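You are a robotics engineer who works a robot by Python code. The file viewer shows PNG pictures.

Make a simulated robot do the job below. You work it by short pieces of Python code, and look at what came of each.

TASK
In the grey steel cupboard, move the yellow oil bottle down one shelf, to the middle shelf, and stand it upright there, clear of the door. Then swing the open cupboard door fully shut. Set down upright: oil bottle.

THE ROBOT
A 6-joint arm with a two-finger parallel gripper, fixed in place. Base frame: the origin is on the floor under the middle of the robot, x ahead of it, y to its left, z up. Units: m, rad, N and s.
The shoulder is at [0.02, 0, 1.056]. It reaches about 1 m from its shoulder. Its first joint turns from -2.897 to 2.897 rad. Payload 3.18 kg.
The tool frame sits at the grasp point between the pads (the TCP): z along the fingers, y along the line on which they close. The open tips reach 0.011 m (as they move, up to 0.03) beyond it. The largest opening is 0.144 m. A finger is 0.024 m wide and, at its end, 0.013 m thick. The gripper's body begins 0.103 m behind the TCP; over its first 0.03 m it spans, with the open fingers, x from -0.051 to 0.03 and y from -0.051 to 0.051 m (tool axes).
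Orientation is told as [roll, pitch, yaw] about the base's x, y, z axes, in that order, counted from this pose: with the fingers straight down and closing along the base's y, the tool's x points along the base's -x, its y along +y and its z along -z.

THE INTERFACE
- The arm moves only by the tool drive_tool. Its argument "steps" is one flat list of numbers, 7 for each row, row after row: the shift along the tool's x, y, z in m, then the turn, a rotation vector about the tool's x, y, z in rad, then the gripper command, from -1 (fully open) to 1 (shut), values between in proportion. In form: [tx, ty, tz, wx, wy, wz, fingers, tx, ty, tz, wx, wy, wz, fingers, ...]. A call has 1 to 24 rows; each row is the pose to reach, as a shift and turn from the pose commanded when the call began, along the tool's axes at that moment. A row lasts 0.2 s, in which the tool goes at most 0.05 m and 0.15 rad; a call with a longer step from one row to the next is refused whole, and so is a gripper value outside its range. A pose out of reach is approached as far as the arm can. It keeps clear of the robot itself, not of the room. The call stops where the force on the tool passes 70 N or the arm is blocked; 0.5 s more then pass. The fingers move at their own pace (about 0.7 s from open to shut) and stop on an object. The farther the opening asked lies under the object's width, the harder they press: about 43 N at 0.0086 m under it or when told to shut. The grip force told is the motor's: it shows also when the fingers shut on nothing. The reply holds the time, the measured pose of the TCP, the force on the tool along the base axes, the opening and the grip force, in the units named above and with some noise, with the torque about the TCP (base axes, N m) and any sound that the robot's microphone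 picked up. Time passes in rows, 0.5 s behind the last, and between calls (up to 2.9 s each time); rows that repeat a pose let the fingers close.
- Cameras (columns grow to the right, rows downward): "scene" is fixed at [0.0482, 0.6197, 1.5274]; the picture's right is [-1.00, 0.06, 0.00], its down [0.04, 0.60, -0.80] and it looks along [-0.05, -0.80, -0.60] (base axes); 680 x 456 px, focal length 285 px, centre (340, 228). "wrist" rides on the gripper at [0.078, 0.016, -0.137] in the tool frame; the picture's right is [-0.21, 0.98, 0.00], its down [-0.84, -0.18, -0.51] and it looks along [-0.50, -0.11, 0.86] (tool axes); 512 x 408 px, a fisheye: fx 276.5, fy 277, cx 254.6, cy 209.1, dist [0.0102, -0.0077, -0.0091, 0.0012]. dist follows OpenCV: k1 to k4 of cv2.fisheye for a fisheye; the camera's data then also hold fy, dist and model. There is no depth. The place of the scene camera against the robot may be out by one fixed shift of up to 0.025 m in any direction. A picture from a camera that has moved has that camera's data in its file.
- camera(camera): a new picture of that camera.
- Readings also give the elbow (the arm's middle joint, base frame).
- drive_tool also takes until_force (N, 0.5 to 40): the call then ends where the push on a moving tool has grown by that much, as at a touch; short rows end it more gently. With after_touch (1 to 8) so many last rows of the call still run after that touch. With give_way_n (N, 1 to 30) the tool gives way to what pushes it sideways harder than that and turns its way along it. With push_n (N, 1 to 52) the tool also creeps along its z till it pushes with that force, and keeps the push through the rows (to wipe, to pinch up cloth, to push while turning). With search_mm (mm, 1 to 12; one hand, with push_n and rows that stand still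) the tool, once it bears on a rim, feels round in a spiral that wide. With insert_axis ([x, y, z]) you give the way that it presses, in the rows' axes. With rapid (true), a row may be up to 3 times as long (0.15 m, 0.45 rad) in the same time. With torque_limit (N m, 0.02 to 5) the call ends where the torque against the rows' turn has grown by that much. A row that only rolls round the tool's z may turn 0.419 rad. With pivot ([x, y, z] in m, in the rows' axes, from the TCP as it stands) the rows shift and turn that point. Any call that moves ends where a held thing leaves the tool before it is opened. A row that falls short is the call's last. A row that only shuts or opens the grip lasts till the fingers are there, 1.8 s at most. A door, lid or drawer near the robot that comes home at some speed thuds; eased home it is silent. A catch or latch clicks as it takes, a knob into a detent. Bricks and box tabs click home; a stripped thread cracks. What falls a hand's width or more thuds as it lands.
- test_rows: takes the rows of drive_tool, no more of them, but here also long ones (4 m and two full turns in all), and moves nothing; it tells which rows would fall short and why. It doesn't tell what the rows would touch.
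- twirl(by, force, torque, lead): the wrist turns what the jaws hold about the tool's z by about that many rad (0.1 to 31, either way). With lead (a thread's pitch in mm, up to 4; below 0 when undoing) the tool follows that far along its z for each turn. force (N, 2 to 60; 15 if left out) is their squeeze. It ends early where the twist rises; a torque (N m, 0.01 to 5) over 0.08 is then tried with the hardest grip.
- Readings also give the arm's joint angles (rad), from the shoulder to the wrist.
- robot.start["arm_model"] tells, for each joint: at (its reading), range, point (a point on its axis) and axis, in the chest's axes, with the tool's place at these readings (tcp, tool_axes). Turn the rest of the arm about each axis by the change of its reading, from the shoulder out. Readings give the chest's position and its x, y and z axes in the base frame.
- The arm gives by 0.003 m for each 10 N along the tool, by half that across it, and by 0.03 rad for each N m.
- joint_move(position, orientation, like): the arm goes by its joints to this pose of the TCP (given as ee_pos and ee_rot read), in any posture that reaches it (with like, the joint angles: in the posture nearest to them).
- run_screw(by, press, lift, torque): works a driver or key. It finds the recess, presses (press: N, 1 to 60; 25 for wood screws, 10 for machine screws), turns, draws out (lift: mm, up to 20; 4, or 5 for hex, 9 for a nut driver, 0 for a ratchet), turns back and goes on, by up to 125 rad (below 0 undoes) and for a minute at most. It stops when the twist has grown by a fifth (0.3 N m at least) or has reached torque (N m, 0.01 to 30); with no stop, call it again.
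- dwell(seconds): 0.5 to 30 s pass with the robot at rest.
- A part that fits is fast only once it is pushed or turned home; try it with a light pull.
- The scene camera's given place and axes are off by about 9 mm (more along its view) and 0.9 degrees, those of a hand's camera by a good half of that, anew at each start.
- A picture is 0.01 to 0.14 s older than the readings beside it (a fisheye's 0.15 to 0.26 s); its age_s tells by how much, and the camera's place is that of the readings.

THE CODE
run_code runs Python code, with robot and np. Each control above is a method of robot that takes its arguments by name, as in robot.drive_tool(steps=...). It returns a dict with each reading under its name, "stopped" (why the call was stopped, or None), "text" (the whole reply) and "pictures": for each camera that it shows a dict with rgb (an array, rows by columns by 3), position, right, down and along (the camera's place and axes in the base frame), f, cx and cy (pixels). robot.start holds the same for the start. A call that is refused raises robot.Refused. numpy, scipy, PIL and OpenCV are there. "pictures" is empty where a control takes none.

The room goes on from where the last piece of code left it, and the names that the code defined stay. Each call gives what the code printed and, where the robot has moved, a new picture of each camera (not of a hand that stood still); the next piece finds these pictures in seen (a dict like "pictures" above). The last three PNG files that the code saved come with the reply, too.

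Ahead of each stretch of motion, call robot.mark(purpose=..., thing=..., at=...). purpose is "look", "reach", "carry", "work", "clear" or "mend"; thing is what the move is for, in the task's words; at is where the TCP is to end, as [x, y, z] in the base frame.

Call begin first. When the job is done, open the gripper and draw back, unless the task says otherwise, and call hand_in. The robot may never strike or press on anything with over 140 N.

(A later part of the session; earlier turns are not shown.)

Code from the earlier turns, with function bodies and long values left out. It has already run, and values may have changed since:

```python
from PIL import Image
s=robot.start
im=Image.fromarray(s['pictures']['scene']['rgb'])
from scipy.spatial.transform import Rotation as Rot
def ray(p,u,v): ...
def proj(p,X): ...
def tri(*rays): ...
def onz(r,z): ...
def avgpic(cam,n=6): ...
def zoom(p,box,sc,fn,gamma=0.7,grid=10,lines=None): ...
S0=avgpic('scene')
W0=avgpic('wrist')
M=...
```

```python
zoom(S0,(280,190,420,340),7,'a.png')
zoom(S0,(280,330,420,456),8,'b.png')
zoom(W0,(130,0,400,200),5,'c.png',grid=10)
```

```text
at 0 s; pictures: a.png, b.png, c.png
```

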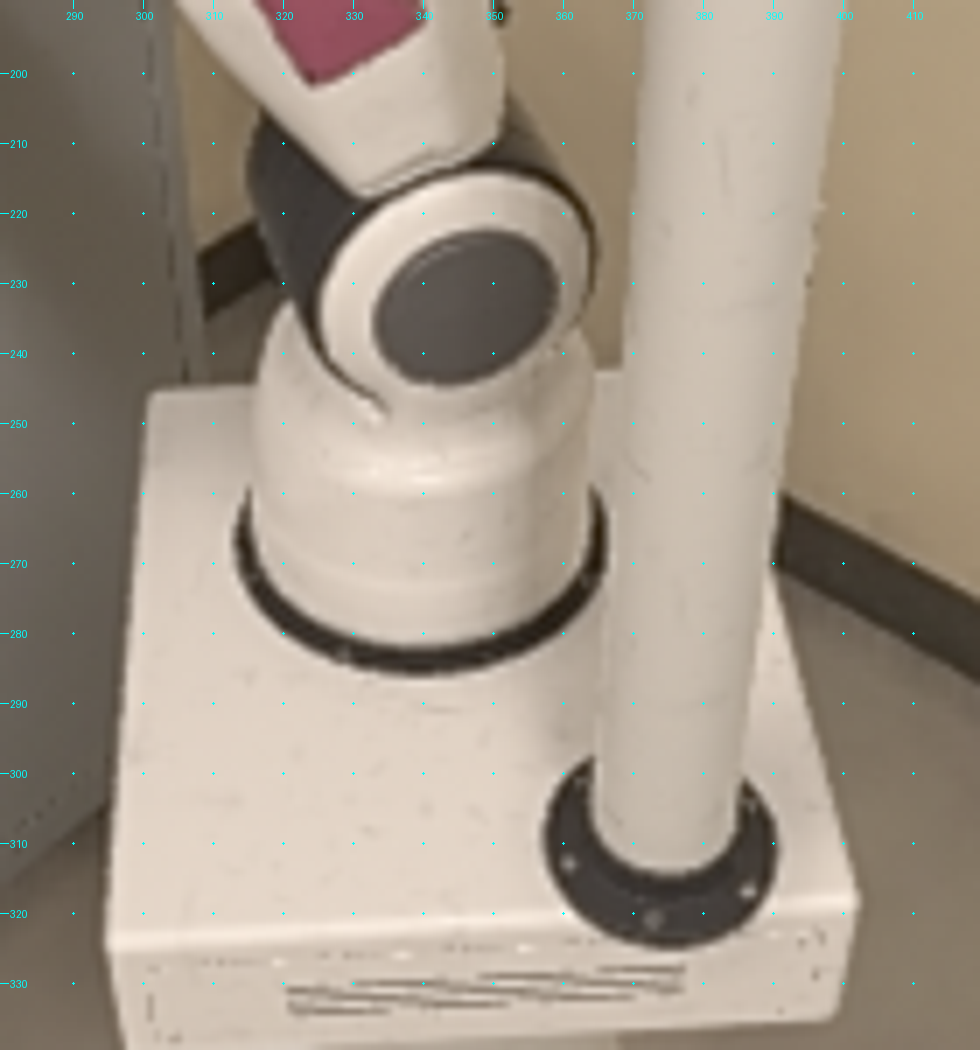

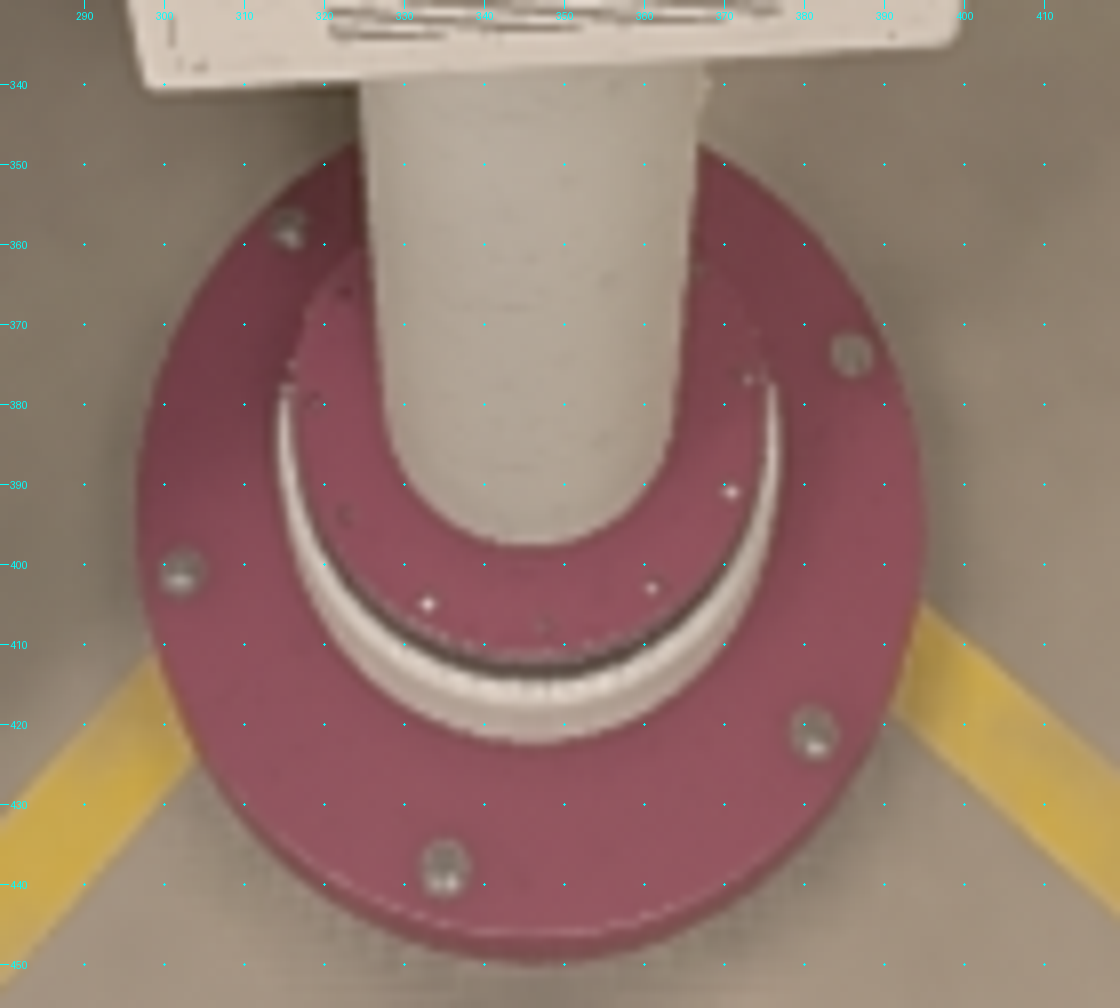

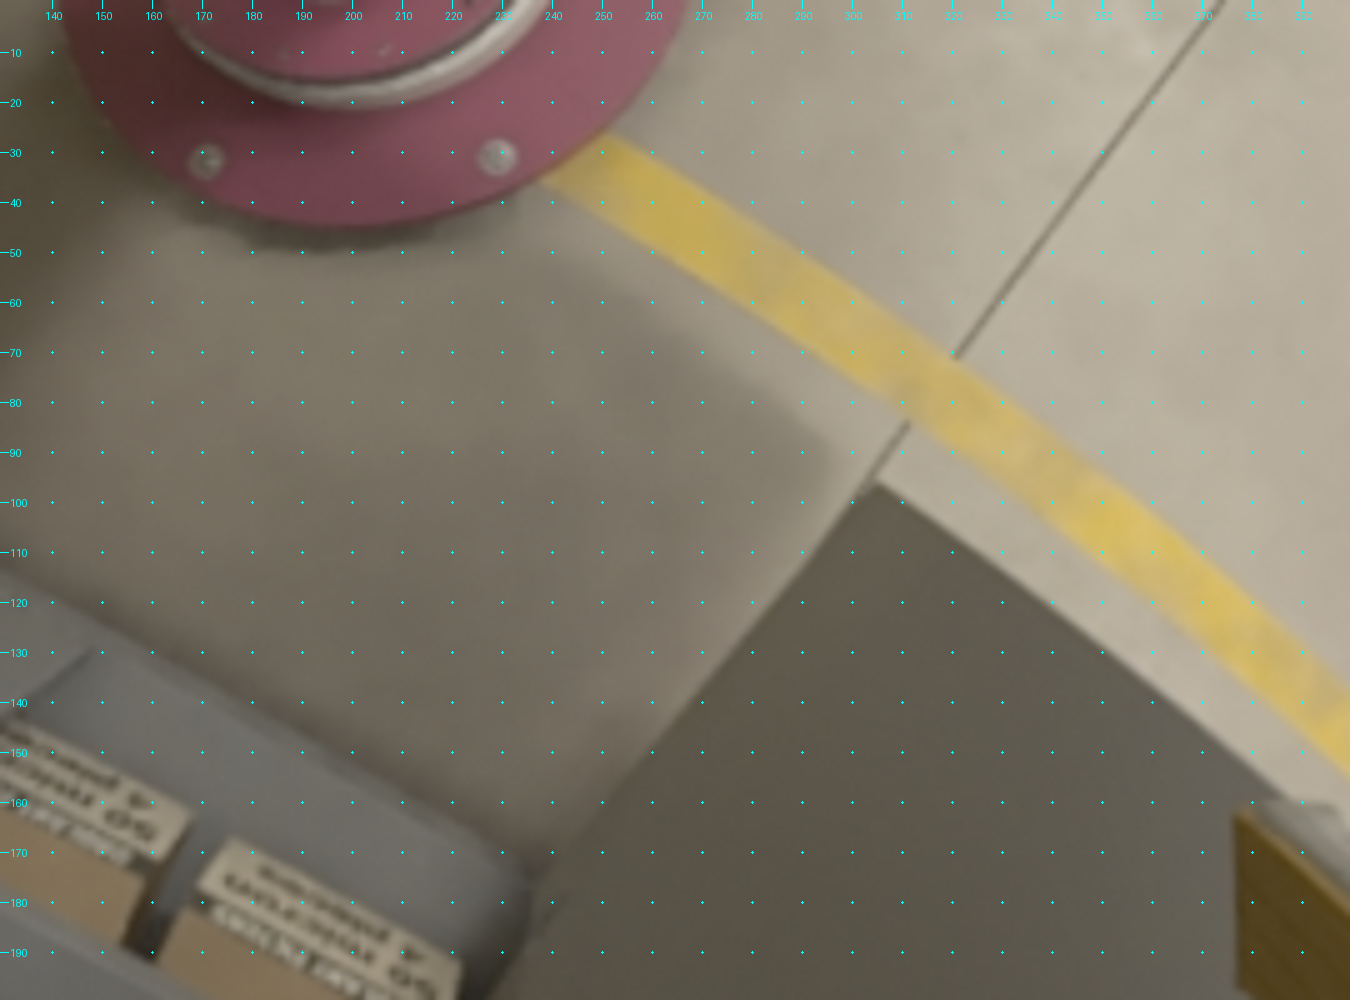

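```python
from scipy.optimize import least_squares
AM=robot.start['arm_model'];CH=np.array([0,0,1.0564])
def fk(q):
    R=np.eye(3);t=np.zeros(3);pts=[];axs=[]
    for i in range(7):
        p=np.array(AM['point'][i]);a=np.array(AM['axis'][i])
        pts.append(R@p+t+CH);axs.append(R@a)
        if np.linalg.norm(a)>0.5:
            Ri=Rot.from_rotvec(a/np.linalg.norm(a)*(q[i]-AM['at'][i])).as_matrix()
            t=t+R@(p-Ri@p);R=R@Ri
    return R@np.array(AM['tcp'])+t+CH,R@np.array(AM['tool_axes']).T,np.array(pts),np.array(axs)
R0=np.diag([-1.,1,-1])
def Rof(r): return Rot.from_euler('xyz',r['ee_rot']).as_matrix()@R0
PAR={};OBS=[];CAM={'S':S0,'W0':W0}
def par(n,v,s=10): 
    if n not in PAR: PAR[n]=[v,v,s]
for i in range(3):
    par(f'sp{i}',0,0.014);par(f'sr{i}',0,0.011);par(f'wp{i}',0,0.003);par(f'wr{i}',0,0.006)
def cam(p,P=None):
    P=P or {k:v[0] for k,v in PAR.items()}
    k='w' if p.get('model')=='fisheye' else 's'
    A=np.c_[p['right'],p['down'],p['along']];q=dict(p)
    q['position']=p['position']+A@np.array([P[f'{k}p{i}'] for i in range(3)])
    B=A@Rot.from_rotvec([P[f'{k}r{i}'] for i in range(3)]).as_matrix()
    q['right'],q['down'],q['along']=B.T
    return q
Z=np.array([0,0,1.])
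par('ox',.47);par('oy',-.36);par('phi',.78)
def E1(P): return np.array([np.cos(P['phi']),np.sin(P['phi']),0])
def E2(P): return np.array([np.sin(P['phi']),-np.cos(P['phi']),0])
def C(P,a,b,z):
    g=lambda x:P[x] if isinstance(x,str) else x
    return np.array([P['ox'],P['oy'],0])+g(a)*E1(P)+g(b)*E2(P)+g(z)*Z
def pobs(n,f,s=0.7,**kw):
    for c,uv in kw.items(): OBS.append((n,c,'p',uv,f,s))
def lobs(n,f,s=0.7,**kw):
    for c,uvs in kw.items():
        for uv in uvs: OBS.append((n,c,'l',uv,f,s))
def cpt(n,z,s=0.7,**kw):
    par(n+'_a',.2);par(n+'_b',.1);par(z,.5)
    pobs(n,lambda P:C(P,n+'_a',n+'_b',z),s,**kw)
def solve(show=True):
    names=list(PAR)
    loc={}
    for i,(n,c,t,uv,f,s) in enumerate(OBS):
        p=CAM[c];loc[i]=np.linalg.solve(np.c_[p['right'],p['down'],p['along']],ray(p,*uv)[1])
    def res(x,lab=False):
        P=dict(zip(names,x));cs={c:cam(p,P) for c,p in CAM.items()};r=[];L=[]
        for i,(n,c,t,uv,f,s) in enumerate(OBS):
            p=cs[c]
            if t=='p': e=list((proj(p,f(P))[0]-uv)/s)
            else:
                F=f(P);X,D=F[:2];d=np.c_[p['right'],p['down'],p['along']]@loc[i];nn=np.cross(X-p['position'],D);dist=np.linalg.norm(nn)
                if len(F)==2: e=[nn@d/dist*p['f']/s]
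                else:
                    m=np.cross(d,D);e=[(abs((X-p['position'])@m)/np.linalg.norm(m)-F[2])/dist*np.linalg.norm(m)*p['f']/s]
            r+=e;L+=[(n,c,uv)]*len(e)
        if lab: return r,L
        return np.r_[r,[(P[n]-PAR[n][1])/PAR[n][2] for n in names]]
    o=least_squares(res,[PAR[n][0] for n in names],loss='soft_l1',f_scale=2,x_scale=0.01,max_nfev=60)
    sd=np.sqrt(np.diag(np.linalg.pinv(o.jac.T@o.jac)))
    for n,v in zip(names,o.x): PAR[n][0]=v
    if show: print('; '.join(f'{n}={v:.4f}±{e:.3f}' for n,v,e in zip(names,o.x,sd)))
    r,L=res(o.x,True);print('rms',np.sqrt(np.mean(np.square(r))),[(l,round(float(e),1)) for l,e in zip(L,r) if abs(e)>2.2])
    return dict(zip(names,o.x))
for n,v in dict(z0=.1,z1=.45,z2=.8,z3=1.1,z4=1.45).items(): par(n,v)
for k,z in dict(stackBR='z2',stackG='zg',coolBL='z0',coolBR='z0',cool2BL='z0',bin='z1',small='z1',smalltop='zst').items(): cpt(k,z,S=M[k][0],W0=M[k][1])
pobs('stackBL',lambda P:C(P,'stackG_a','stackG_b','z2'),W0=(60.5,315))
par('zd',.1);pobs('cdoor',lambda P:C(P,0,0,'zd'),1.5,S=(257,328))
par('bs',.03);par('lip',.03);par('th',.02,.005)
lobs('cedge',lambda P:(C(P,0,'th',0),Z),S=[(164.5,49.5),(180.3,96),(208,182),(225.7,236),(243.3,289)],W0=[(37.5,228),(62,203),(108,163),(147.5,129.5)])
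lobs('s2top',lambda P:(C(P,0,'bs','z2'),E1(P)),S=[(118,285.5),(158,265.5),(223,231)],W0=[(31,235),(135,295),(213,329)])
lobs('s2bot',lambda P:(C(P,0,'bs',P['z2']-P['lip']),E1(P)),S=[(121.5,290.7),(147,277),(200,249),(225,235.8)],W0=[(38,228.5),(85,259.5),(153,292),(180,304)])
lobs('s1bot',lambda P:(C(P,0,'bs',P['z1']-P['lip']),E1(P)),S=[(161,344),(208,311.5),(242,289)],W0=[(108,163.5),(158,190.5),(213,219)])
lobs('s3bot',lambda P:(C(P,0,'bs',P['z3']-P['lip']),E1(P)),S=[(62,208),(118,190)])
lobs('s3top',lambda P:(C(P,0,'bs','z3'),E1(P)),S=[(57,200.5),(122,179.5)])
lobs('s4bot',lambda P:(C(P,0,'bs',P['z4']-P['lip']),E1(P)),S=[(1,64),(80,56.8),(164,49.2)])
lobs('s4top',lambda P:(C(P,0,'bs','z4'),E1(P)),S=[(10,49.5),(158,38.3)],s=1)
par('bp',.02,.02)
lobs('floor',lambda P:(C(P,0,'bp',0),E1(P)),1.2,S=[(193,388),(250,342),(293,306)],W0=[(80,86),(150,123.5),(220,164)])
# open door
par('fx',.5);par('fy',.27);par('hx',.82);par('hy',-.03)
lobs('ofree',lambda P:(np.array([P['fx'],P['fy'],0]),Z),S=[(8,200),(100,310.5),(175,399.5),(220,453)],W0=[(305,96.3),(340,120.5),(386,158.5),(472,239),(510,289)])
lobs('ohinge',lambda P:(np.array([P['hx'],P['hy'],0]),Z),S=[(28,161.5),(62,208),(121.3,290.7),(160.5,344.5),(180,372)])
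lobs('ohinge',lambda P:(np.array([P['hx'],P['hy'],0]),Z),2,W0=[(214,350),(227.5,236)])
lobs('obot',lambda P:(np.array([P['hx'],P['hy'],P['zd']]),np.array([P['fx']-P['hx'],P['fy']-P['hy'],0])),S=[(192,389),(222,454)],W0=[(305,96.3),(270,137.5),(250,162)])
# robot
_,_,JP,JA=fk(robot.start['joint angles'])
for j,uv in {1:(346,233.3),3:(262.7,77),5:(138,201.3)}.items():
    par(f'cap{j}',.06,.03);pobs(f'cap{j}',lambda P,j=j,JP=JP,JA=JA:JP[j]+JA[j]*P[f'cap{j}'],1,S=uv)
pobs('tipR',lambda P:np.array([.4264,.1010-.072,.946]),1.5,S=(196.7,263.5))
par('br',.23);par('ba',.26);par('bz',.03,.02);par('bx',0,.003);par('by',0,.003)
for i,kw in {0:dict(S=(302.1,401),W0=(229,31)),-1:dict(S=(315.5,358),W0=(170.8,31.8)),1:dict(S=(335,437.8)),2:dict(S=(381.1,421)),3:dict(S=(385.9,373.8))}.items():
    pobs(f'bolt{i}',lambda P,i=i:np.array([P['bx']+P['br']*np.cos(P['ba']+i*np.pi/3),P['by']+P['br']*np.sin(P['ba']+i*np.pi/3),P['bz']]),0.5,**kw)
par('y1',-.5);par('y2',-.55)
lobs('y1',lambda P:(C(P,0,'y1',0),E1(P)),S=[(298,411.5),(259,455)],W0=[(238,36),(311,84)])
lobs('y2',lambda P:(C(P,0,'y2',0),E1(P)),S=[(303.5,425),(277,455)],W0=[(251.5,25.8),(320.7,71.5)])
P=solve()
```

```text
sp0=0.0025±0.004; sr0=-0.0128±0.003; wp0=-0.0029±0.003; wr0=0.0057±0.002; sp1=0.0194±0.005; sr1=-0.0096±0.004; wp1=-0.0015±0.002; wr1=0.0012±0.004; sp2=-0.0044±0.004; sr2=0.0046±0.004; wp2=-0.0006±0.002; wr2=0.0013±0.004; ox=0.4788±0.005; oy=-0.3275±0.010; phi=0.7931±0.006; z0=0.0710±0.013; z1=0.4093±0.009; z2=0.7590±0.005; z3=1.1062±0.003; z4=1.4534±0.003; stackBR_a=-0.0467±0.006; stackBR_b=0.2720±0.013; stackG_a=0.0802±0.005; stackG_b=0.2790±0.014; zg=0.8174±0.005; coolBL_a=0.3848±0.005; coolBL_b=0.1003±0.012; coolBR_a=0.1666±0.005; coolBR_b=0.1016±0.012; cool2BL_a=0.1303±0.005; cool2BL_b=0.0981±0.012; bin_a=0.2869±0.005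; bin_b=0.1138±0.012; small_a=0.0592±0.005; small_b=0.1165±0.012; smalltop_a=0.0685±0.013; smalltop_b=0.1781±0.045; zst=0.5236±0.041; zd=0.0931±0.011; bs=0.0431±0.011; lip=0.0256±0.001; th=0.0209±0.005; bp=0.0191±0.009; fx=0.4960±0.003; fy=0.2694±0.003; hx=0.7657±0.008; hy=-0.0490±0.007; cap1=0.0630±0.006; cap3=0.0475±0.013; cap5=0.0442±0.006; br=0.2151±0.001; ba=0.2430±0.007; bz=0.0454±0.007; bx=-0.0006±0.002; by=0.0004±0.002; y1=-0.4605±0.009; y2=-0.5217±0.009
rms 0.513848359284059 [(('s2bot', 'W0', (85, 259.5)), 2.7)]
at 0 s; pictures: none, as the robot has not moved
```

```python
def toC(X): 
    d=np.array(X)-C(P,0,0,0);return np.stack([d@E1(P),d@E2(P),d@Z],-1)
par('Ba',.25);par('Bb',.12);par('Br',.035);par('Bh',.19)
lobs('bottle',lambda P:(C(P,'Ba','Bb',0),Z,P['Br']),S=[(66,140),(76,156),(86,172),(96,133.5),(104.5,149),(112,164)])
pobs('btop',lambda P:C(P,'Ba','Bb',P['z3']+P['Bh']),1,S=(66,109.5))
pobs('bbot',lambda P:C(P,'Ba','Bb','z3'),1.5,S=(100.5,170.5))
P=solve(False);Sc=cam(S0)
print({k:P[k] for k in('Ba','Bb','Br','Bh')},C(P,'Ba','Bb','z3'))
for n,uv,z in [('funnel tab',(120,158.5),'z3'),('funnel',(141,153),'z3'),('box BL',(104,250.5),'z2'),('box BR',(137.5,235),'z2'),('back',(60,153),'z3')]:
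    X=onz(ray(Sc,*uv),P[z]);print(n,X,toC(X))
def onplane(r,X,n): 
    o,d=r;return o+d*((X-o)@n)/(d@n)
for uv in[(213.5,153.5),(222,180.5),(279.5,2),(285.5,55),(306,243),(308,235)]: print(uv,toC(onplane(ray(Sc,*uv),C(P,0,0,0),E2(P))))
F=np.array([P['fx'],P['fy'],0]);H=np.array([P['hx'],P['hy'],0]);dd=(F-H)/np.linalg.norm(F-H);dn=np.cross(dd,Z)
print('door',toC(F),toC(H),np.linalg.norm(F-H),dd,dn)
for uv in[(0,222),(62,289),(92,323),(160,397)]: print('edge',(onplane(ray(Sc,*uv),F,dd)-F)@dn)
for uv in[(62,292),(50,303),(65,324),(76,329),(93,325.5)]:
    X=onplane(ray(Sc,*uv),F-dd*.045,dd);print('handle',X,(X-F)@dn)
for z in(.8,.85,.9): print('bench',onz(ray(Sc,28,347),z),toC(onz(ray(Sc,28,347),z)))
print('pole',onz(ray(Sc,374,310),.888), 'base',toC([0.02,0,1.056]),'tcp',toC(robot.start['ee_pos']))
for uv in[(295,324),(402,318),(301,245)]: print(onz(ray(Sc,*uv),.888))
```

```text
rms 0.4967718576082 [(('s2bot', 'W0', (85, 259.5)), 2.7)]
{'Ba': np.float64(0.2635679615920933), 'Bb': np.float64(0.1675492445315689), 'Br': np.float64(0.03702179940315885), 'Bh': np.float64(0.1896870366643822)} [ 0.7832 -0.2572  1.1062]
funnel tab [ 0.7723 -0.3504  1.1062] [0.1896 0.2252 1.1062]
funnel [ 0.722  -0.3951  1.1062] [0.1224 0.2207 1.1062]
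box BL [ 0.9502 -0.2652  0.759 ] [0.3751 0.2922 0.759 ]
box BR [ 0.8659 -0.3586  0.759 ] [0.2494 0.2977 0.759 ]
back [ 1.0239 -0.4183  1.1062] [0.3177 0.4521 1.1062]
(213.5, 153.5) [-0.0425 -0.      1.1111]
(222, 180.5) [-0.0446 -0.      1.0026]
(279.5, 2) [-0.4165 -0.      1.5373]
(285.5, 55) [-0.4177 -0.      1.3806]
(306, 243) [-0.4189 -0.      0.4488]
(308, 235) [-0.4397  0.      0.4953]
door [ 0.4373 -0.4066  0.    ] [0.3998 0.009  0.    ] 0.41727250702463903 [-0.6464  0.763   0.    ] [ 0.763   0.6464 -0.    ]
edge 0.021584324592091586
edge 0.02062651370978958
edge 0.021585797211604373
edge 0.020688982963620955
handle [0.5507 0.2568 1.1003] 0.03360348648338823
handle [0.5685 0.2719 1.0886] 0.056909655251768144
handle [0.5733 0.2759 1.0291] 0.06312571827479917
handle [0.5683 0.2717 1.0052] 0.05664937513438091
handle [0.5505 0.2566 0.993 ] 0.03325264083953076
bench [0.8715 0.1745 0.8   ] [ 0.6332 -0.0724  0.8   ]
bench [0.8138 0.2067 0.85  ] [ 0.6156 -0.1361  0.85  ]
bench [0.7561 0.2389 0.9   ] [ 0.5981 -0.1999  0.9   ]
pole [-0.0615  0.1771  0.888 ] base [-0.0886 -0.5567  1.056 ] tcp [ 0.2687 -0.3382  0.9572]
[0.1428 0.2068 0.888 ]
[-0.1291  0.2057  0.888 ]
[ 0.1443 -0.097   0.888 ]
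at 0 s; pictures: none, as the robot has not moved
```

```python
def Rt(head,pitch,roll=0):
    h,p=np.radians([head,pitch]);z=np.array([np.cos(h)*np.cos(p),np.sin(h)*np.cos(p),-np.sin(p)]);y=np.array([-np.sin(h),np.cos(h),0])
    return np.c_[np.cross(y,z),y,z]@Rot.from_rotvec([0,0,np.radians(roll)]).as_matrix()
IDX=[0,1,3,4,5,6];RNG=np.array(AM['range'])
def ik(X,R,q0):
    def f(x):
        q=np.zeros(7);q[IDX]=x;p,Q,_,_=fk(q);return np.r_[p-X,0.3*Rot.from_matrix(Q@R.T).as_rotvec()]
    o=least_squares(f,np.array(q0)[IDX],method='lm');q=np.zeros(7);q[IDX]=o.x
    return q,(np.linalg.norm(o.fun)<1e-3 and np.all(q>=RNG[:,0]-1e-9) and np.all(q<=RNG[:,1]+1e-9))
def spheres(q,w):
    X,R,JP,JA=fk(q);S=[];T=lambda *v:X+R@np.array(v)
    tip=.03-.019*(w/.144)**2
    for s in(-1,1):
        for t in np.linspace(0,1,4):
            S.append(('finger',T(0,s*(w/2+.006+.008*t),tip-.01-.04*t),.013))
            S.append(('link',T(0,s*((w/2+.014)*(1-t)+.03*t),(tip-.05)*(1-t)-.103*t),.015))
    for x in(-.036,.015):
        for y in(-.04,0,.04):
            for z in(-.118,-.15): S.append(('body',T(x,y,z),.02))
    S.append(('cam',T(.086,.018,-.15),.027))
    for z in(-.18,-.22): S.append(('flange',T(0,0,z),.048))
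    for s in(-1,1):
        S.append(('wrist',JP[5]+s*.02*JA[5],.05));S.append(('elbow',JP[3]+s*.02*JA[3],.065))
    for t in np.linspace(0,1,6): S.append(('fore',JP[4]*(1-t)+JP[5]*t,.055))
    return S
def dbox(c,lo,hi): 
    d=np.maximum(np.array(lo)-c,c-np.array(hi));return np.linalg.norm(np.maximum(d,0),axis=1)+np.minimum(d.max(1),0)
HG=np.array([.418,.008]);DW=.418  # hinge in cupboard coordinates
def doorax(th):
    t=np.radians(th);return np.array([-np.cos(t),-np.sin(t)]),np.array([np.sin(t),-np.cos(t)])
def clear(q,w,th=95.2,n=3):
    S=spheres(q,w);c=toC(np.array([s[1] for s in S]));r=np.array([s[2] for s in S])
    O={'cdoor':dbox(c,[-.44,0,0],[0,.021,1.9]),'chandle':dbox(c,[-.052,-.048,.99],[-.035,0,1.12]),'side':dbox(c,[.41,.02,0],[.44,.47,1.9]),'bench':dbox(c,[.59,-.22,0],[2,.5,.92])}
    for z in('z2','z3','z4'): O[z]=dbox(c,[-.42,P['bs'],P[z]-.026],[.42,.46,P[z]])
    u,nn=doorax(th);cd=np.c_[(c[:,:2]-HG)@u,(c[:,:2]-HG)@nn,c[:,2]]
    O['door']=dbox(cd,[0,-.018,0],[DW,.004,1.9]);O['handle']=dbox(cd,[DW-.052,0,.985],[DW-.035,.052,1.12])
    out=[(round(float((d-r).min()),3),k,S[(d-r).argmin()][0]) for k,d in O.items()]
    return sorted(out)[:n]
q0=np.array(robot.start['joint angles'])
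B=C(P,'Ba','Bb','z3')
for a,b,z,h,p in[(.19,-.06,1.24,-28,12),(.17,-.07,1.24,-30,15),(.18,-.04,1.23,-32,18),(.2,-.03,1.23,-32,18),(.17,-.08,1.22,-28,18)]:
    q,ok=ik(C(P,a,b,z),Rt(h,p),[.2,.2,0,2,.5,-.4,-.5])
    print((a,b,z,h,p),q,ok,min(clear(q0+(q-q0)*t,.144)[0] for t in np.linspace(0,1,21)))
for h,p in[(-35,22),(-40,22),(-44,22)]:
    q,ok=ik(B+Z*.085,Rt(h,p),[.2,.4,0,1.5,1,-.4,-1]);print(q,ok,clear(q,.144))
    q,ok=ik(C(P,.23,.15,P['z2']+.085),Rt(h,p),q);print(q,ok,clear(q,.144))
```

```text
(0.19, -0.06, 1.24, -28, 12) [ 0.0872 -0.0457  0.      2.2085  0.859  -0.5293 -0.6976] True (0.013, 'door', 'finger')
(0.17, -0.07, 1.24, -30, 15) [ 0.0941 -0.0969  0.      2.2169  1.0374 -0.4861 -0.8639] True (0.015, 'door', 'finger')
(0.18, -0.04, 1.23, -32, 18) [ 0.1083 -0.0088  0.      2.1129  1.1828 -0.4636 -0.994 ] True (-0.001, 'door', 'finger')
(0.2, -0.03, 1.23, -32, 18) [ 0.0823  0.0406  0.      2.0564  1.2247 -0.482  -1.0262] True (-0.014, 'door', 'finger')
(0.17, -0.08, 1.22, -28, 18) [ 0.1055 -0.1083  0.      2.2499  1.0239 -0.4294 -0.8568] True (0.024, 'door', 'finger')
[ 0.2036  0.5657  0.      1.3491  1.7476 -0.3823 -1.6008] True [(0.051, 'z3', 'cam'), (0.053, 'side', 'link'), (0.102, 'door', 'body')]
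[ 0.2382  1.0254  0.      1.6551  0.508  -0.7674 -0.2357] True [(0.062, 'z2', 'cam'), (0.086, 'side', 'link'), (0.116, 'door', 'link')]
[ 0.1704  0.5923  0.      1.3025  1.782  -0.4979 -1.5952] True [(0.049, 'side', 'link'), (0.051, 'z3', 'cam'), (0.089, 'door', 'body')]
[ 0.2024  1.0382  0.      1.6179  0.6792 -0.7786 -0.3218] True [(0.063, 'z2', 'cam'), (0.082, 'side', 'link'), (0.118, 'door', 'link')]
[ 0.1458  0.6188  0.      1.2557  1.8108 -0.59   -1.5947] True [(0.046, 'side', 'link'), (0.05, 'z3', 'cam'), (0.079, 'door', 'body')]
[ 0.1757  1.0513  0.      1.5804  0.8143 -0.792  -0.3929] True [(0.062, 'z2', 'cam'), (0.079, 'side', 'link'), (0.111, 'door', 'body')]
at 0 s; pictures: none, as the robot has not moved
```

```python
for a,b,z,h,p in[(.18,-.06,1.23,-24,10),(.18,-.08,1.23,-22,10),(.19,-.07,1.22,-21,12),(.2,-.05,1.22,-21,12),(.19,-.08,1.22,-20,14),(.17,-.09,1.22,-23,14),(.19,-.09,1.21,-19,14)]:
    q,ok=ik(C(P,a,b,z),Rt(h,p),[.2,.2,0,2,.5,-.4,-.5])
    print((a,b,z,h,p),q,ok,min(clear(q0+(q-q0)*t,.144)[0] for t in np.linspace(0,1,21)),clear(q,.144))
help(robot.joint_move)
```

```text
(0.18, -0.06, 1.23, -24, 10) [ 0.1657 -0.0528  0.      2.2808  0.5065 -0.5337 -0.4007] True (0.038, 'door', 'finger') [(0.093, 'cdoor', 'link'), (0.132, 'z3', 'finger'), (0.142, 'door', 'finger')]
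(0.18, -0.08, 1.23, -22, 10) [ 0.1567 -0.099   0.      2.3283  0.4586 -0.5253 -0.3635] True (0.045, 'door', 'finger') [(0.104, 'cdoor', 'link'), (0.141, 'z3', 'finger'), (0.145, 'door', 'finger')]
(0.19, -0.07, 1.22, -21, 12) [ 0.165  -0.0609  0.      2.2923  0.433  -0.4858 -0.3456] True (0.044, 'door', 'finger') [(0.104, 'cdoor', 'link'), (0.127, 'z3', 'finger'), (0.134, 'door', 'finger')]
(0.2, -0.05, 1.22, -21, 12) [ 0.1752 -0.0068  0.      2.2336  0.4163 -0.4782 -0.3338] True (0.037, 'door', 'finger') [(0.102, 'cdoor', 'link'), (0.116, 'z3', 'finger'), (0.123, 'door', 'finger')]
(0.19, -0.08, 1.22, -20, 14) [ 0.1619 -0.0917  0.      2.293   0.4578 -0.421  -0.3769] True (0.047, 'door', 'finger') [(0.109, 'cdoor', 'link'), (0.132, 'z3', 'finger'), (0.136, 'door', 'finger')]
(0.17, -0.09, 1.22, -23, 14) [ 0.1524 -0.1347  0.      2.3351  0.589  -0.4452 -0.4812] True (0.048, 'door', 'finger') [(0.102, 'cdoor', 'finger'), (0.141, 'z3', 'finger'), (0.147, 'chandle', 'link')]
(0.19, -0.09, 1.21, -19, 14) [ 0.1572 -0.0994  0.      2.335   0.3994 -0.448  -0.3209] True (0.052, 'door', 'finger') [(0.115, 'cdoor', 'link'), (0.13, 'z3', 'finger'), (0.137, 'door', 'finger')]
Help on function call in module __main__:

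call(**given)
at 0 s; pictures: none, as the robot has not moved
```

```python
def eul(R): return [float(x) for x in Rot.from_matrix(R@R0.T).as_euler('xyz')]
fl=lambda X:[round(float(x),5) for x in X]
XA=C(P,.19,-.09,1.215);RA=Rt(-19,14)
qA,ok=ik(XA,RA,[.2,.2,0,2,.5,-.4,-.5])
robot.mark(purpose='reach',thing='yellow oil bottle',at=fl(XA))
r=robot.joint_move(position=fl(XA),orientation=eul(RA),like=fl(qA))
print(r['text'],qA);rA=r
CMD=[XA,RA]
S1=avgpic('scene');W1=avgpic('wrist');CAM.update(S1=S1,W1=W1)
def model_lines():
    L=[[C(P,-.05,'bs',P[z]+d),C(P,.42,'bs',P[z]+d)] for z in('z1','z2','z3','z4') for d in(0,-P['lip'])]
    L+=[[C(P,0,b,.1),C(P,0,b,1.8)] for b in(0,'th')]
    t=np.linspace(0,2*np.pi,25)
    L+=[[C(P,P['Ba']+P['Br']*np.cos(a),P['Bb']+P['Br']*np.sin(a),P['z3']+h) for a in t] for h in(0,.12)]
    L+=[[C(P,'Ba','Bb','z3'),C(P,'Ba','Bb',P['z3']+P['Bh'])]]
    return L
zoom(cam(W1),(0,0,512,408),2.7,'a.png',grid=20,lines=model_lines())
```

```text
t: 3.2
ee_pos: [0.5475, -0.13, 1.2155]
ee_rot: [0.012, -1.326, -0.343]
wrist_force: [-0.1, -0.2, -0.1]
ft_torque: [0.01, 0.02, 0.01]
grip_width: 0.1435
finger_force: 0.1
joint angles: [0.159, -0.108, 0.0, 2.323, 0.414, -0.429, -0.335]
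elbow: [0.0191, 0.0023, 1.4546]
chest position: [-0.0009, 0.0004, 1.0564]
chest axes: [[1.0, 0.0, 0.0], [0.0, 1.0, 0.0], [0.0, 0.0, 1.0]] [ 0.1572 -0.107   0.      2.3253  0.414  -0.4321 -0.337 ]
at 3 s; pictures: scene, wrist, a.png
```

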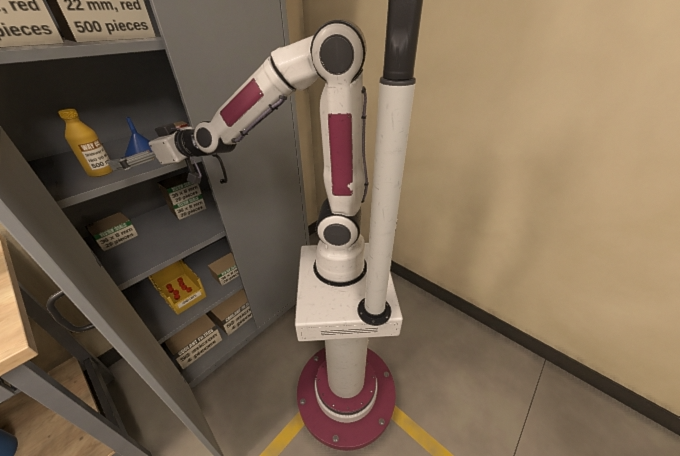

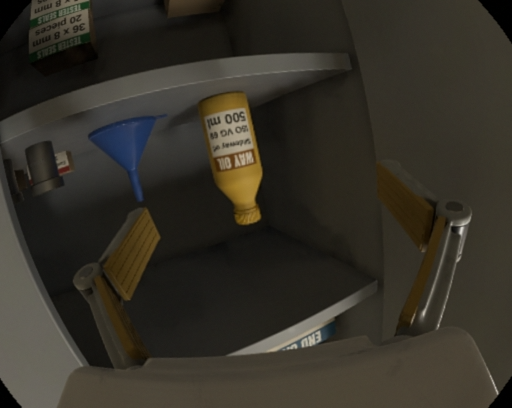

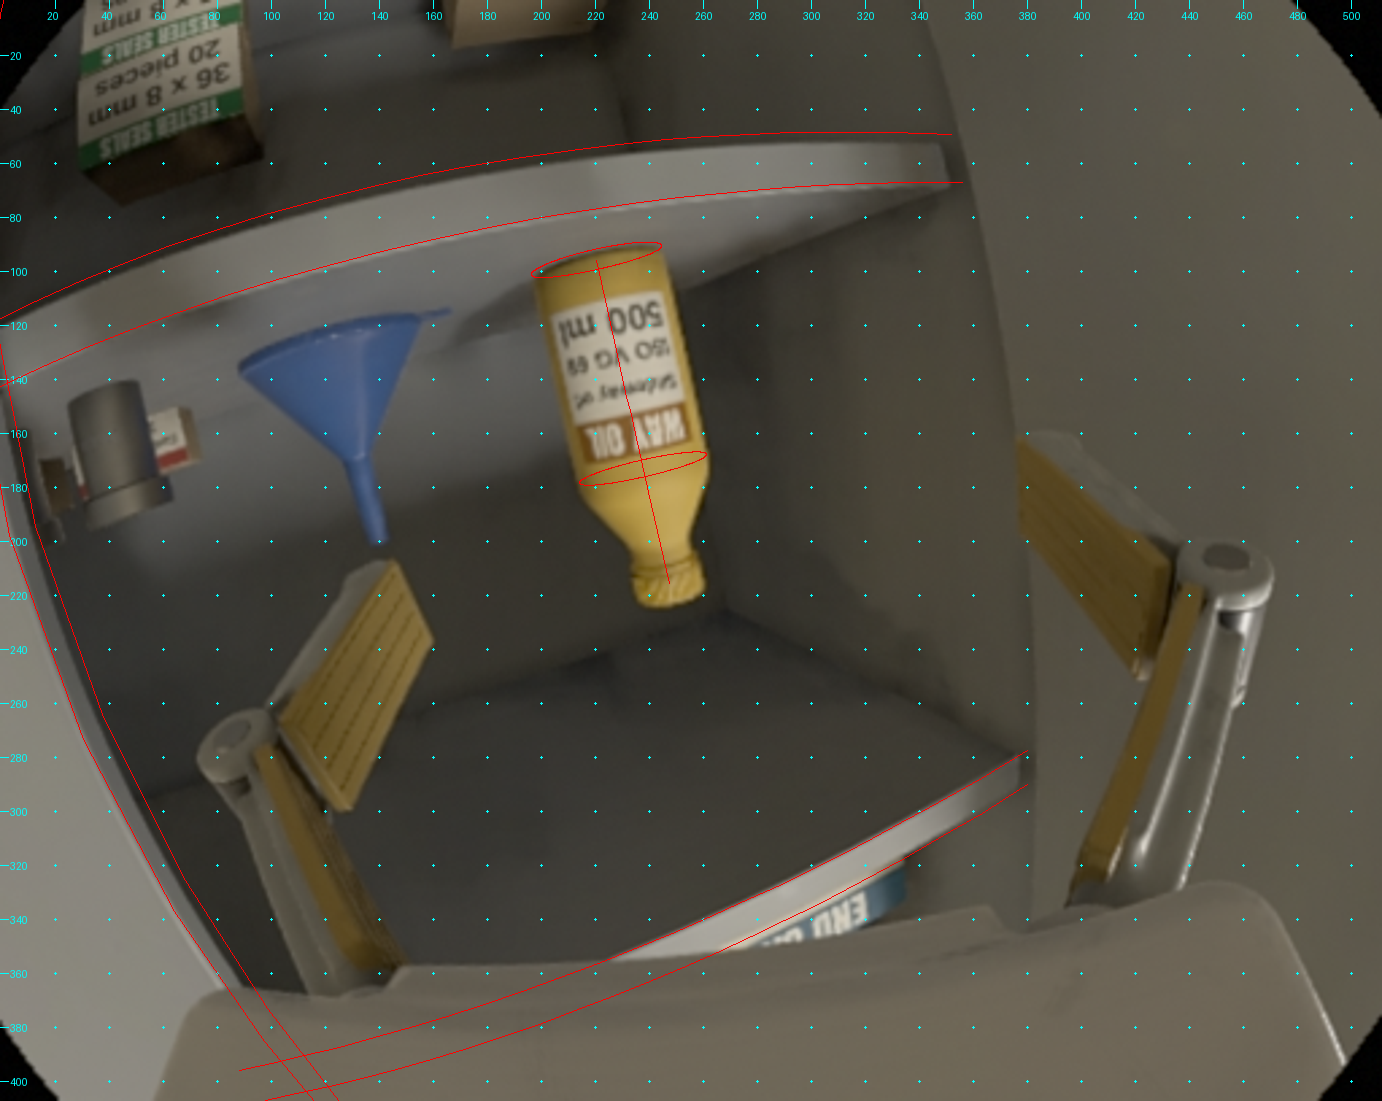

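```python
U=lambda x,y,sc=2.7,o=(0,0):(x/sc-.5+o[0],y/sc-.5+o[1])
lobs('bottle',lambda P:(C(P,'Ba','Bb',0),Z,P['Br']),W1=[U(537,295),U(556,385),U(578,478),U(669,272),U(690,360),U(709,450)])
pobs('btop',lambda P:C(P,'Ba','Bb',P['z3']+P['Bh']),1,W1=U(672,599))
lobs('s3bot',lambda P:(C(P,0,'bs',P['z3']-P['lip']),E1(P)),W1=[U(100,279),U(300,211),U(540,162),U(800,142),U(935,143)])
lobs('s3top',lambda P:(C(P,0,'bs','z3'),E1(P)),W1=[U(160,320),U(400,250),U(620,208),U(940,183)])
lobs('s4bot',lambda P:(C(P,0,'bs',P['z4']-P['lip']),E1(P)),W1=[U(615,957),U(810,871),U(1010,763)])
lobs('cedge',lambda P:(C(P,0,'th',0),Z),W1=[U(25,530),U(92,720),U(226,985)])
par('aw',.41)
pobs('s3end',lambda P:C(P,'aw','bs',P['z3']-P['lip']),W1=U(940,143))
pobs('s4end',lambda P:C(P,'aw','bs','z4'),W1=U(1020,786))
lobs('ohinge',lambda P:(np.array([P['hx'],P['hy'],0]),Z),1,W1=[U(930,30),U(975,200),U(1015,420),U(1036,800)])
cpt('ftip','zf',S=(127.5,117),W1=U(378,541));cpt('ftab','zft',S=(120,158.3),W1=U(451,312))
_,_,JP,JA=fk(r['joint angles'])
for j,uv in {3:(337,54),5:(203,137.5)}.items(): pobs(f'cap{j}b',lambda P,j=j,JP=JP,JA=JA:JP[j]+JA[j]*P[f'cap{j}'],1.5,S1=uv)
P=solve()
zoom(cam(W1),(160,60,320,240),6,'a.png',grid=20,lines=model_lines())
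zoom(cam(S1),(40,90,260,310),5.5,'b.png',grid=20,lines=model_lines())
```

```text
sp0=-0.0004±0.002; sr0=-0.0164±0.002; wp0=-0.0021±0.002; wr0=0.0078±0.002; sp1=0.0150±0.003; sr1=-0.0052±0.002; wp1=-0.0040±0.001; wr1=-0.0001±0.002; sp2=-0.0039±0.003; sr2=0.0035±0.002; wp2=-0.0011±0.001; wr2=0.0017±0.002; ox=0.4738±0.004; oy=-0.3225±0.009; phi=0.7887±0.004; z0=0.0680±0.013; z1=0.4004±0.004; z2=0.7539±0.002; z3=1.1039±0.001; z4=1.4496±0.002; stackBR_a=-0.0502±0.005; stackBR_b=0.2830±0.009; stackG_a=0.0780±0.004; stackG_b=0.2896±0.009; zg=0.8128±0.003; coolBL_a=0.3824±0.005; coolBL_b=0.1028±0.011; coolBR_a=0.1640±0.005; coolBR_b=0.1048±0.011; cool2BL_a=0.1277±0.005; cool2BL_b=0.1015±0.011; bin_a=0.2851±0.004; bin_b=0.1224±0.009; small_a=0.0554±0.004; small_b=0.1260±0.009; smalltop_a=0.0672±0.013; smalltop_b=0.1802±0.047; zst=0.5235±0.044; zd=0.0907±0.011; bs=0.0503±0.008; lip=0.0236±0.001; th=0.0201±0.005; bp=0.0213±0.009; fx=0.4927±0.002; fy=0.2696±0.002; hx=0.7670±0.003; hy=-0.0540±0.002; cap1=0.0610±0.005; cap3=0.0391±0.010; cap5=0.0404±0.004; br=0.2151±0.001; ba=0.2405±0.006; bz=0.0443±0.006; bx=-0.0046±0.002; by=0.0020±0.002; y1=-0.4582±0.008; y2=-0.5195±0.008; Ba=0.2622±0.004; Bb=0.1609±0.009; Br=0.0364±0.001; Bh=0.1937±0.002; aw=0.4153±0.005; ftip_a=0.1101±0.004; ftip_b=0.2324±0.011; zf=1.2286±0.002; ftab_a=0.1869±0.004; ftab_b=0.2267±0.012; zft=1.1071±0.002
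rms 0.6825002189250721 [(('cedge', 'W0', (147.5, 129.5)), 2.3), (('cedge', 'W1', (83.2037037037037, 364.3148148148148)), 5.1)]
at 3 s; pictures: a.png, b.png
```

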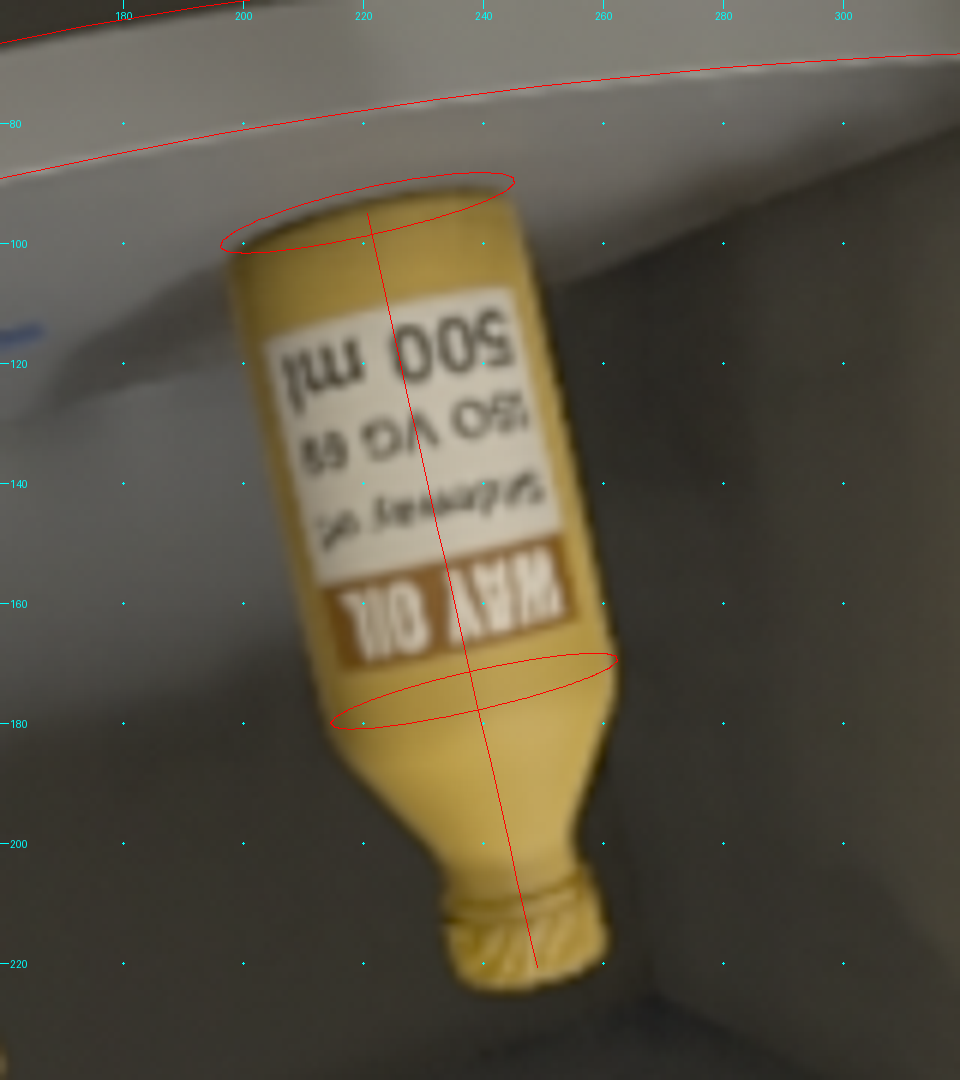

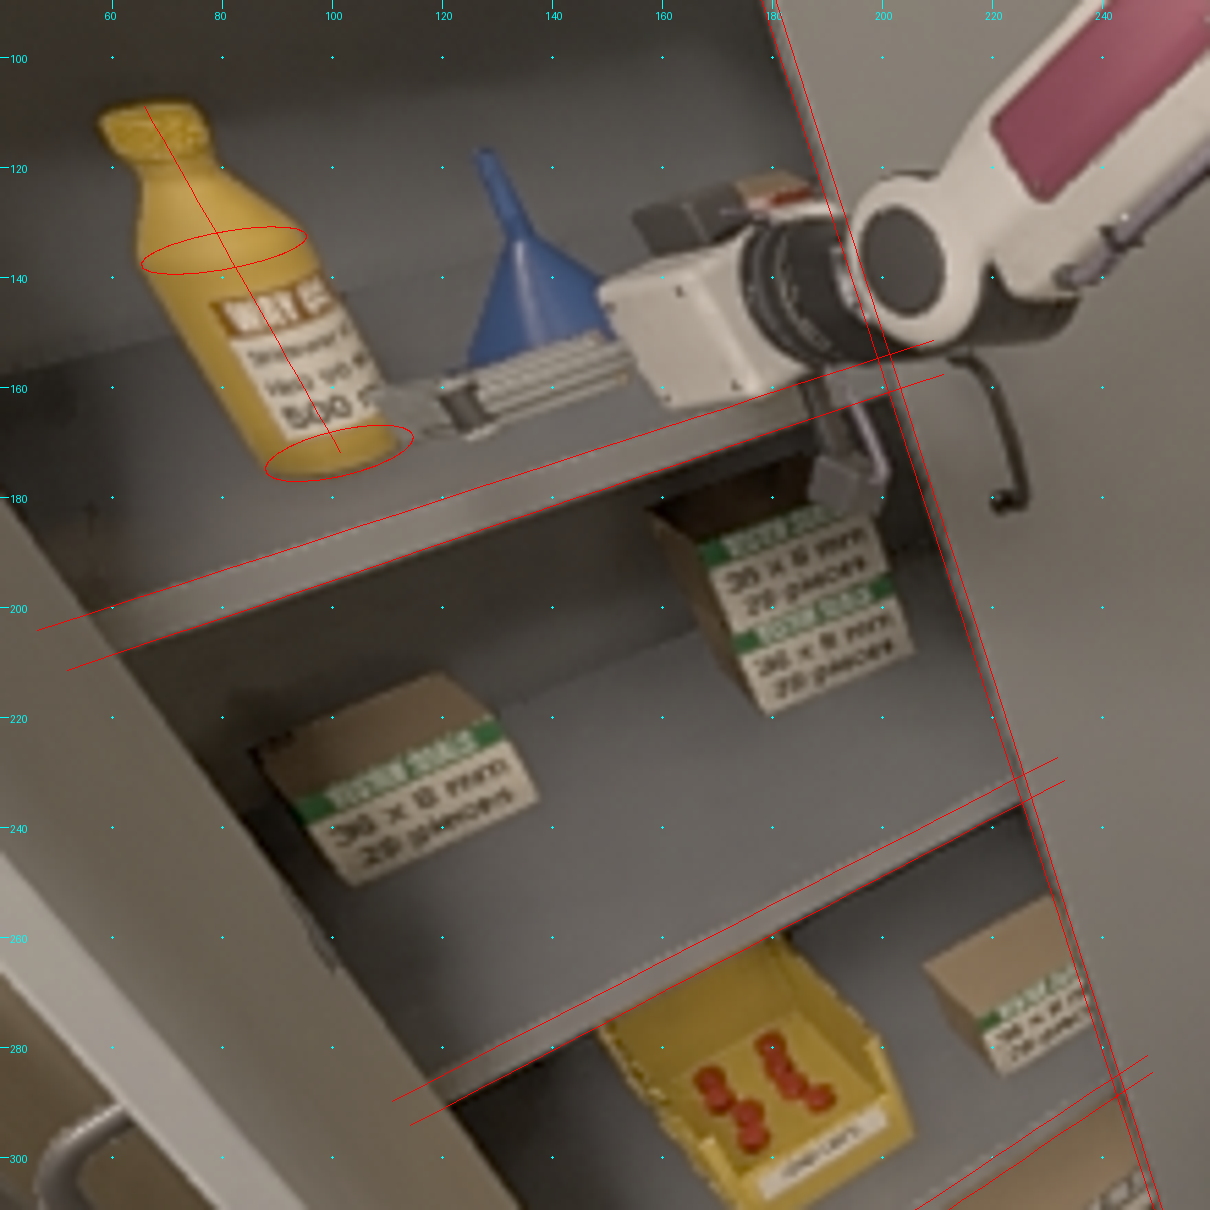

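```python
from scipy.interpolate import PchipInterpolator,CubicSpline
gw=lambda w:float(np.clip(1-2*w/.144,-1,1))
def rows(path):
    X0,Q0=CMD;o=[]
    for X,R,g in path: o+=fl(Q0.T@(X-X0))+fl(Rot.from_matrix(Q0.T@R).as_rotvec())+[float(g)]
    return o
def go(path,**kw):
    global r
    r=robot.drive_tool(steps=rows(path),**kw);print(r['text'])
    CMD[:]=[path[-1][0],path[-1][1]] if not r['stopped'] else [np.array(r['ee_pos']),Rof(r)]
    return r
def check(path,q=None,ths=None,w=None,start=None):
    q=np.array(r['joint angles']) if q is None else q;Xp,Rp=start or CMD
    for i,(X,R,g) in enumerate(path):
        q,ok=ik(X,R,q)
        print(i,toC(X).round(3),'step %.3f %.3f'%(np.linalg.norm(X-Xp),Rot.from_matrix(Rp.T@R).magnitude()),q[IDX].round(2),ok,clear(q,w or (1-g)*.072,95.2 if ths is None else ths[i]));Xp,Rp=X,R
    return q
ss=lambda t:(lambda u:u*u*(3-2*u))(np.clip(t,0,1))
def bez(Ps,t):
    Ps=[np.array(p,float) for p in Ps]
    while len(Ps)>1: Ps=[a*(1-t)+b*t for a,b in zip(Ps,Ps[1:])]
    return Ps[0]
G=C(P,P['Ba'],P['Bb']+.002,1.105+.088);RG=Rt(-34,19);hd=Rt(-34,0)[:,2]
path=[]
for t in ss(np.linspace(0,1,12)[1:]):
    k=ss(t/.85)
    path.append((bez([XA,XA+[.07,-.01,0],G-hd*.1+Z*.012,G],t),Rt(-19-15*k,14+5*k),gw(.144-.024*k)))
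print(G);check(path);print(robot.test_rows(steps=rows(path))['text'])
```

```text
[ 0.7741 -0.2513  1.193 ]
0 [ 0.193 -0.08   1.215] step 0.005 0.001 [ 0.16 -0.09  2.31  0.42 -0.43 -0.34] True [(0.11, 'cdoor', 'link'), (0.133, 'z3', 'finger'), (0.134, 'door', 'finger')]
1 [ 0.2   -0.068  1.215] step 0.014 0.007 [ 0.15 -0.06  2.28  0.44 -0.43 -0.36] True [(0.11, 'cdoor', 'link'), (0.126, 'door', 'finger'), (0.126, 'z3', 'finger')]
2 [ 0.21  -0.049  1.214] step 0.021 0.025 [ 0.14 -0.01  2.21  0.53 -0.43 -0.43] True [(0.112, 'cdoor', 'link'), (0.114, 'door', 'finger'), (0.116, 'z3', 'finger')]
3 [ 0.22  -0.024  1.213] step 0.028 0.046 [ 0.13  0.06  2.12  0.68 -0.42 -0.56] True [(0.101, 'door', 'finger'), (0.104, 'z3', 'finger'), (0.118, 'cdoor', 'link')]
4 [0.23  0.007 1.21 ] step 0.033 0.062 [ 0.13  0.15  2.01  0.88 -0.43 -0.74] True [(0.089, 'door', 'finger'), (0.093, 'z3', 'finger'), (0.102, 'side', 'finger')]
5 [0.239 0.042 1.207] step 0.036 0.064 [ 0.13  0.23  1.88  1.08 -0.43 -0.91] True [(0.081, 'door', 'link'), (0.088, 'z3', 'finger'), (0.09, 'side', 'finger')]
6 [0.246 0.077 1.203] step 0.036 0.048 [ 0.14  0.32  1.75  1.24 -0.43 -1.06] True [(0.075, 'door', 'link'), (0.082, 'side', 'link'), (0.084, 'z3', 'finger')]
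7 [0.252 0.11  1.199] step 0.034 0.022 [ 0.16  0.4   1.63  1.33 -0.42 -1.16] True [(0.076, 'side', 'link'), (0.08, 'z3', 'finger'), (0.085, 'door', 'link')]
8 [0.257 0.137 1.196] step 0.028 0.001 [ 0.18  0.47  1.54  1.38 -0.4  -1.23] True [(0.071, 'side', 'link'), (0.075, 'z3', 'cam'), (0.1, 'door', 'link')]
9 [0.261 0.156 1.194] step 0.019 0.000 [ 0.2   0.51  1.47  1.43 -0.38 -1.28] True [(0.059, 'z3', 'cam'), (0.067, 'side', 'link'), (0.105, 'door', 'body')]
10 [0.262 0.163 1.193] step 0.007 0.000 [ 0.2   0.53  1.44  1.45 -0.37 -1.31] True [(0.054, 'z3', 'cam'), (0.066, 'side', 'link'), (0.105, 'door', 'body')]
every row is in reach
at 3 s; pictures: scene, wrist
```

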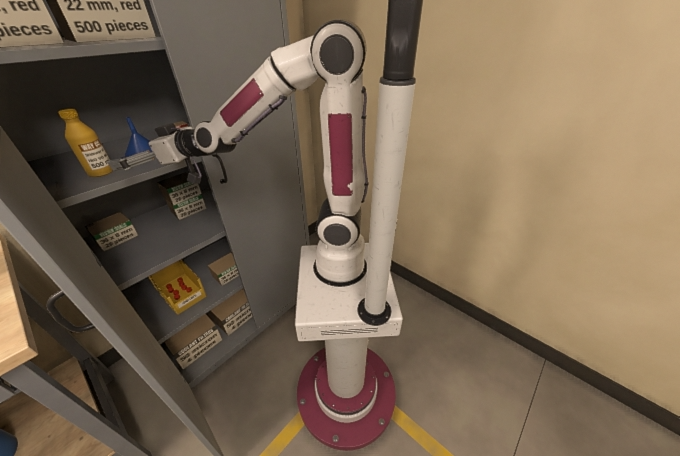

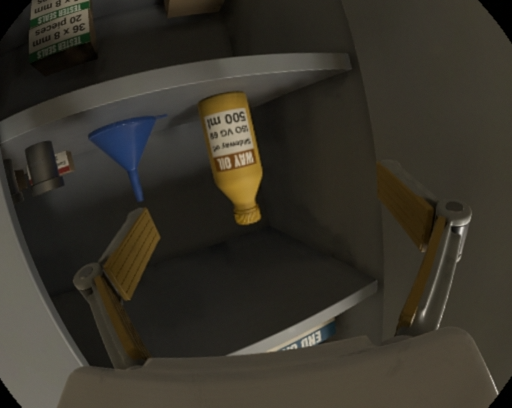

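```python
robot.mark(purpose='reach',thing='yellow oil bottle',at=fl(G))
go(path)
S2=avgpic('scene');W2=avgpic('wrist');CAM.update(S2=S2,W2=W2)
zoom(cam(W2),(0,0,512,408),2.7,'a.png',grid=20,lines=model_lines())
zoom(cam(S2),(40,70,220,220),6,'b.png',grid=20)
```

```text
t: 5.9
ee_pos: [0.7745, -0.2507, 1.1929]
ee_rot: [0.002, -1.236, -0.598]
wrist_force: [0.6, 0.4, 0.3]
ft_torque: [-0.03, 0.02, 0.02]
grip_width: 0.1217
finger_force: 0.0
joint angles: [0.199, 0.534, 0.0, 1.438, 1.468, -0.375, -1.325]
elbow: [0.25, -0.0441, 1.3757]
joints allow a turn about the tool's z of: [4.363, -1.745]
chest position: [-0.0009, 0.0004, 1.0564]
chest axes: [[1.0, 0.0, 0.0], [0.0, 1.0, 0.0], [0.0, 0.0, 1.0]]
at 6 s; pictures: scene, wrist, a.png, b.png
```

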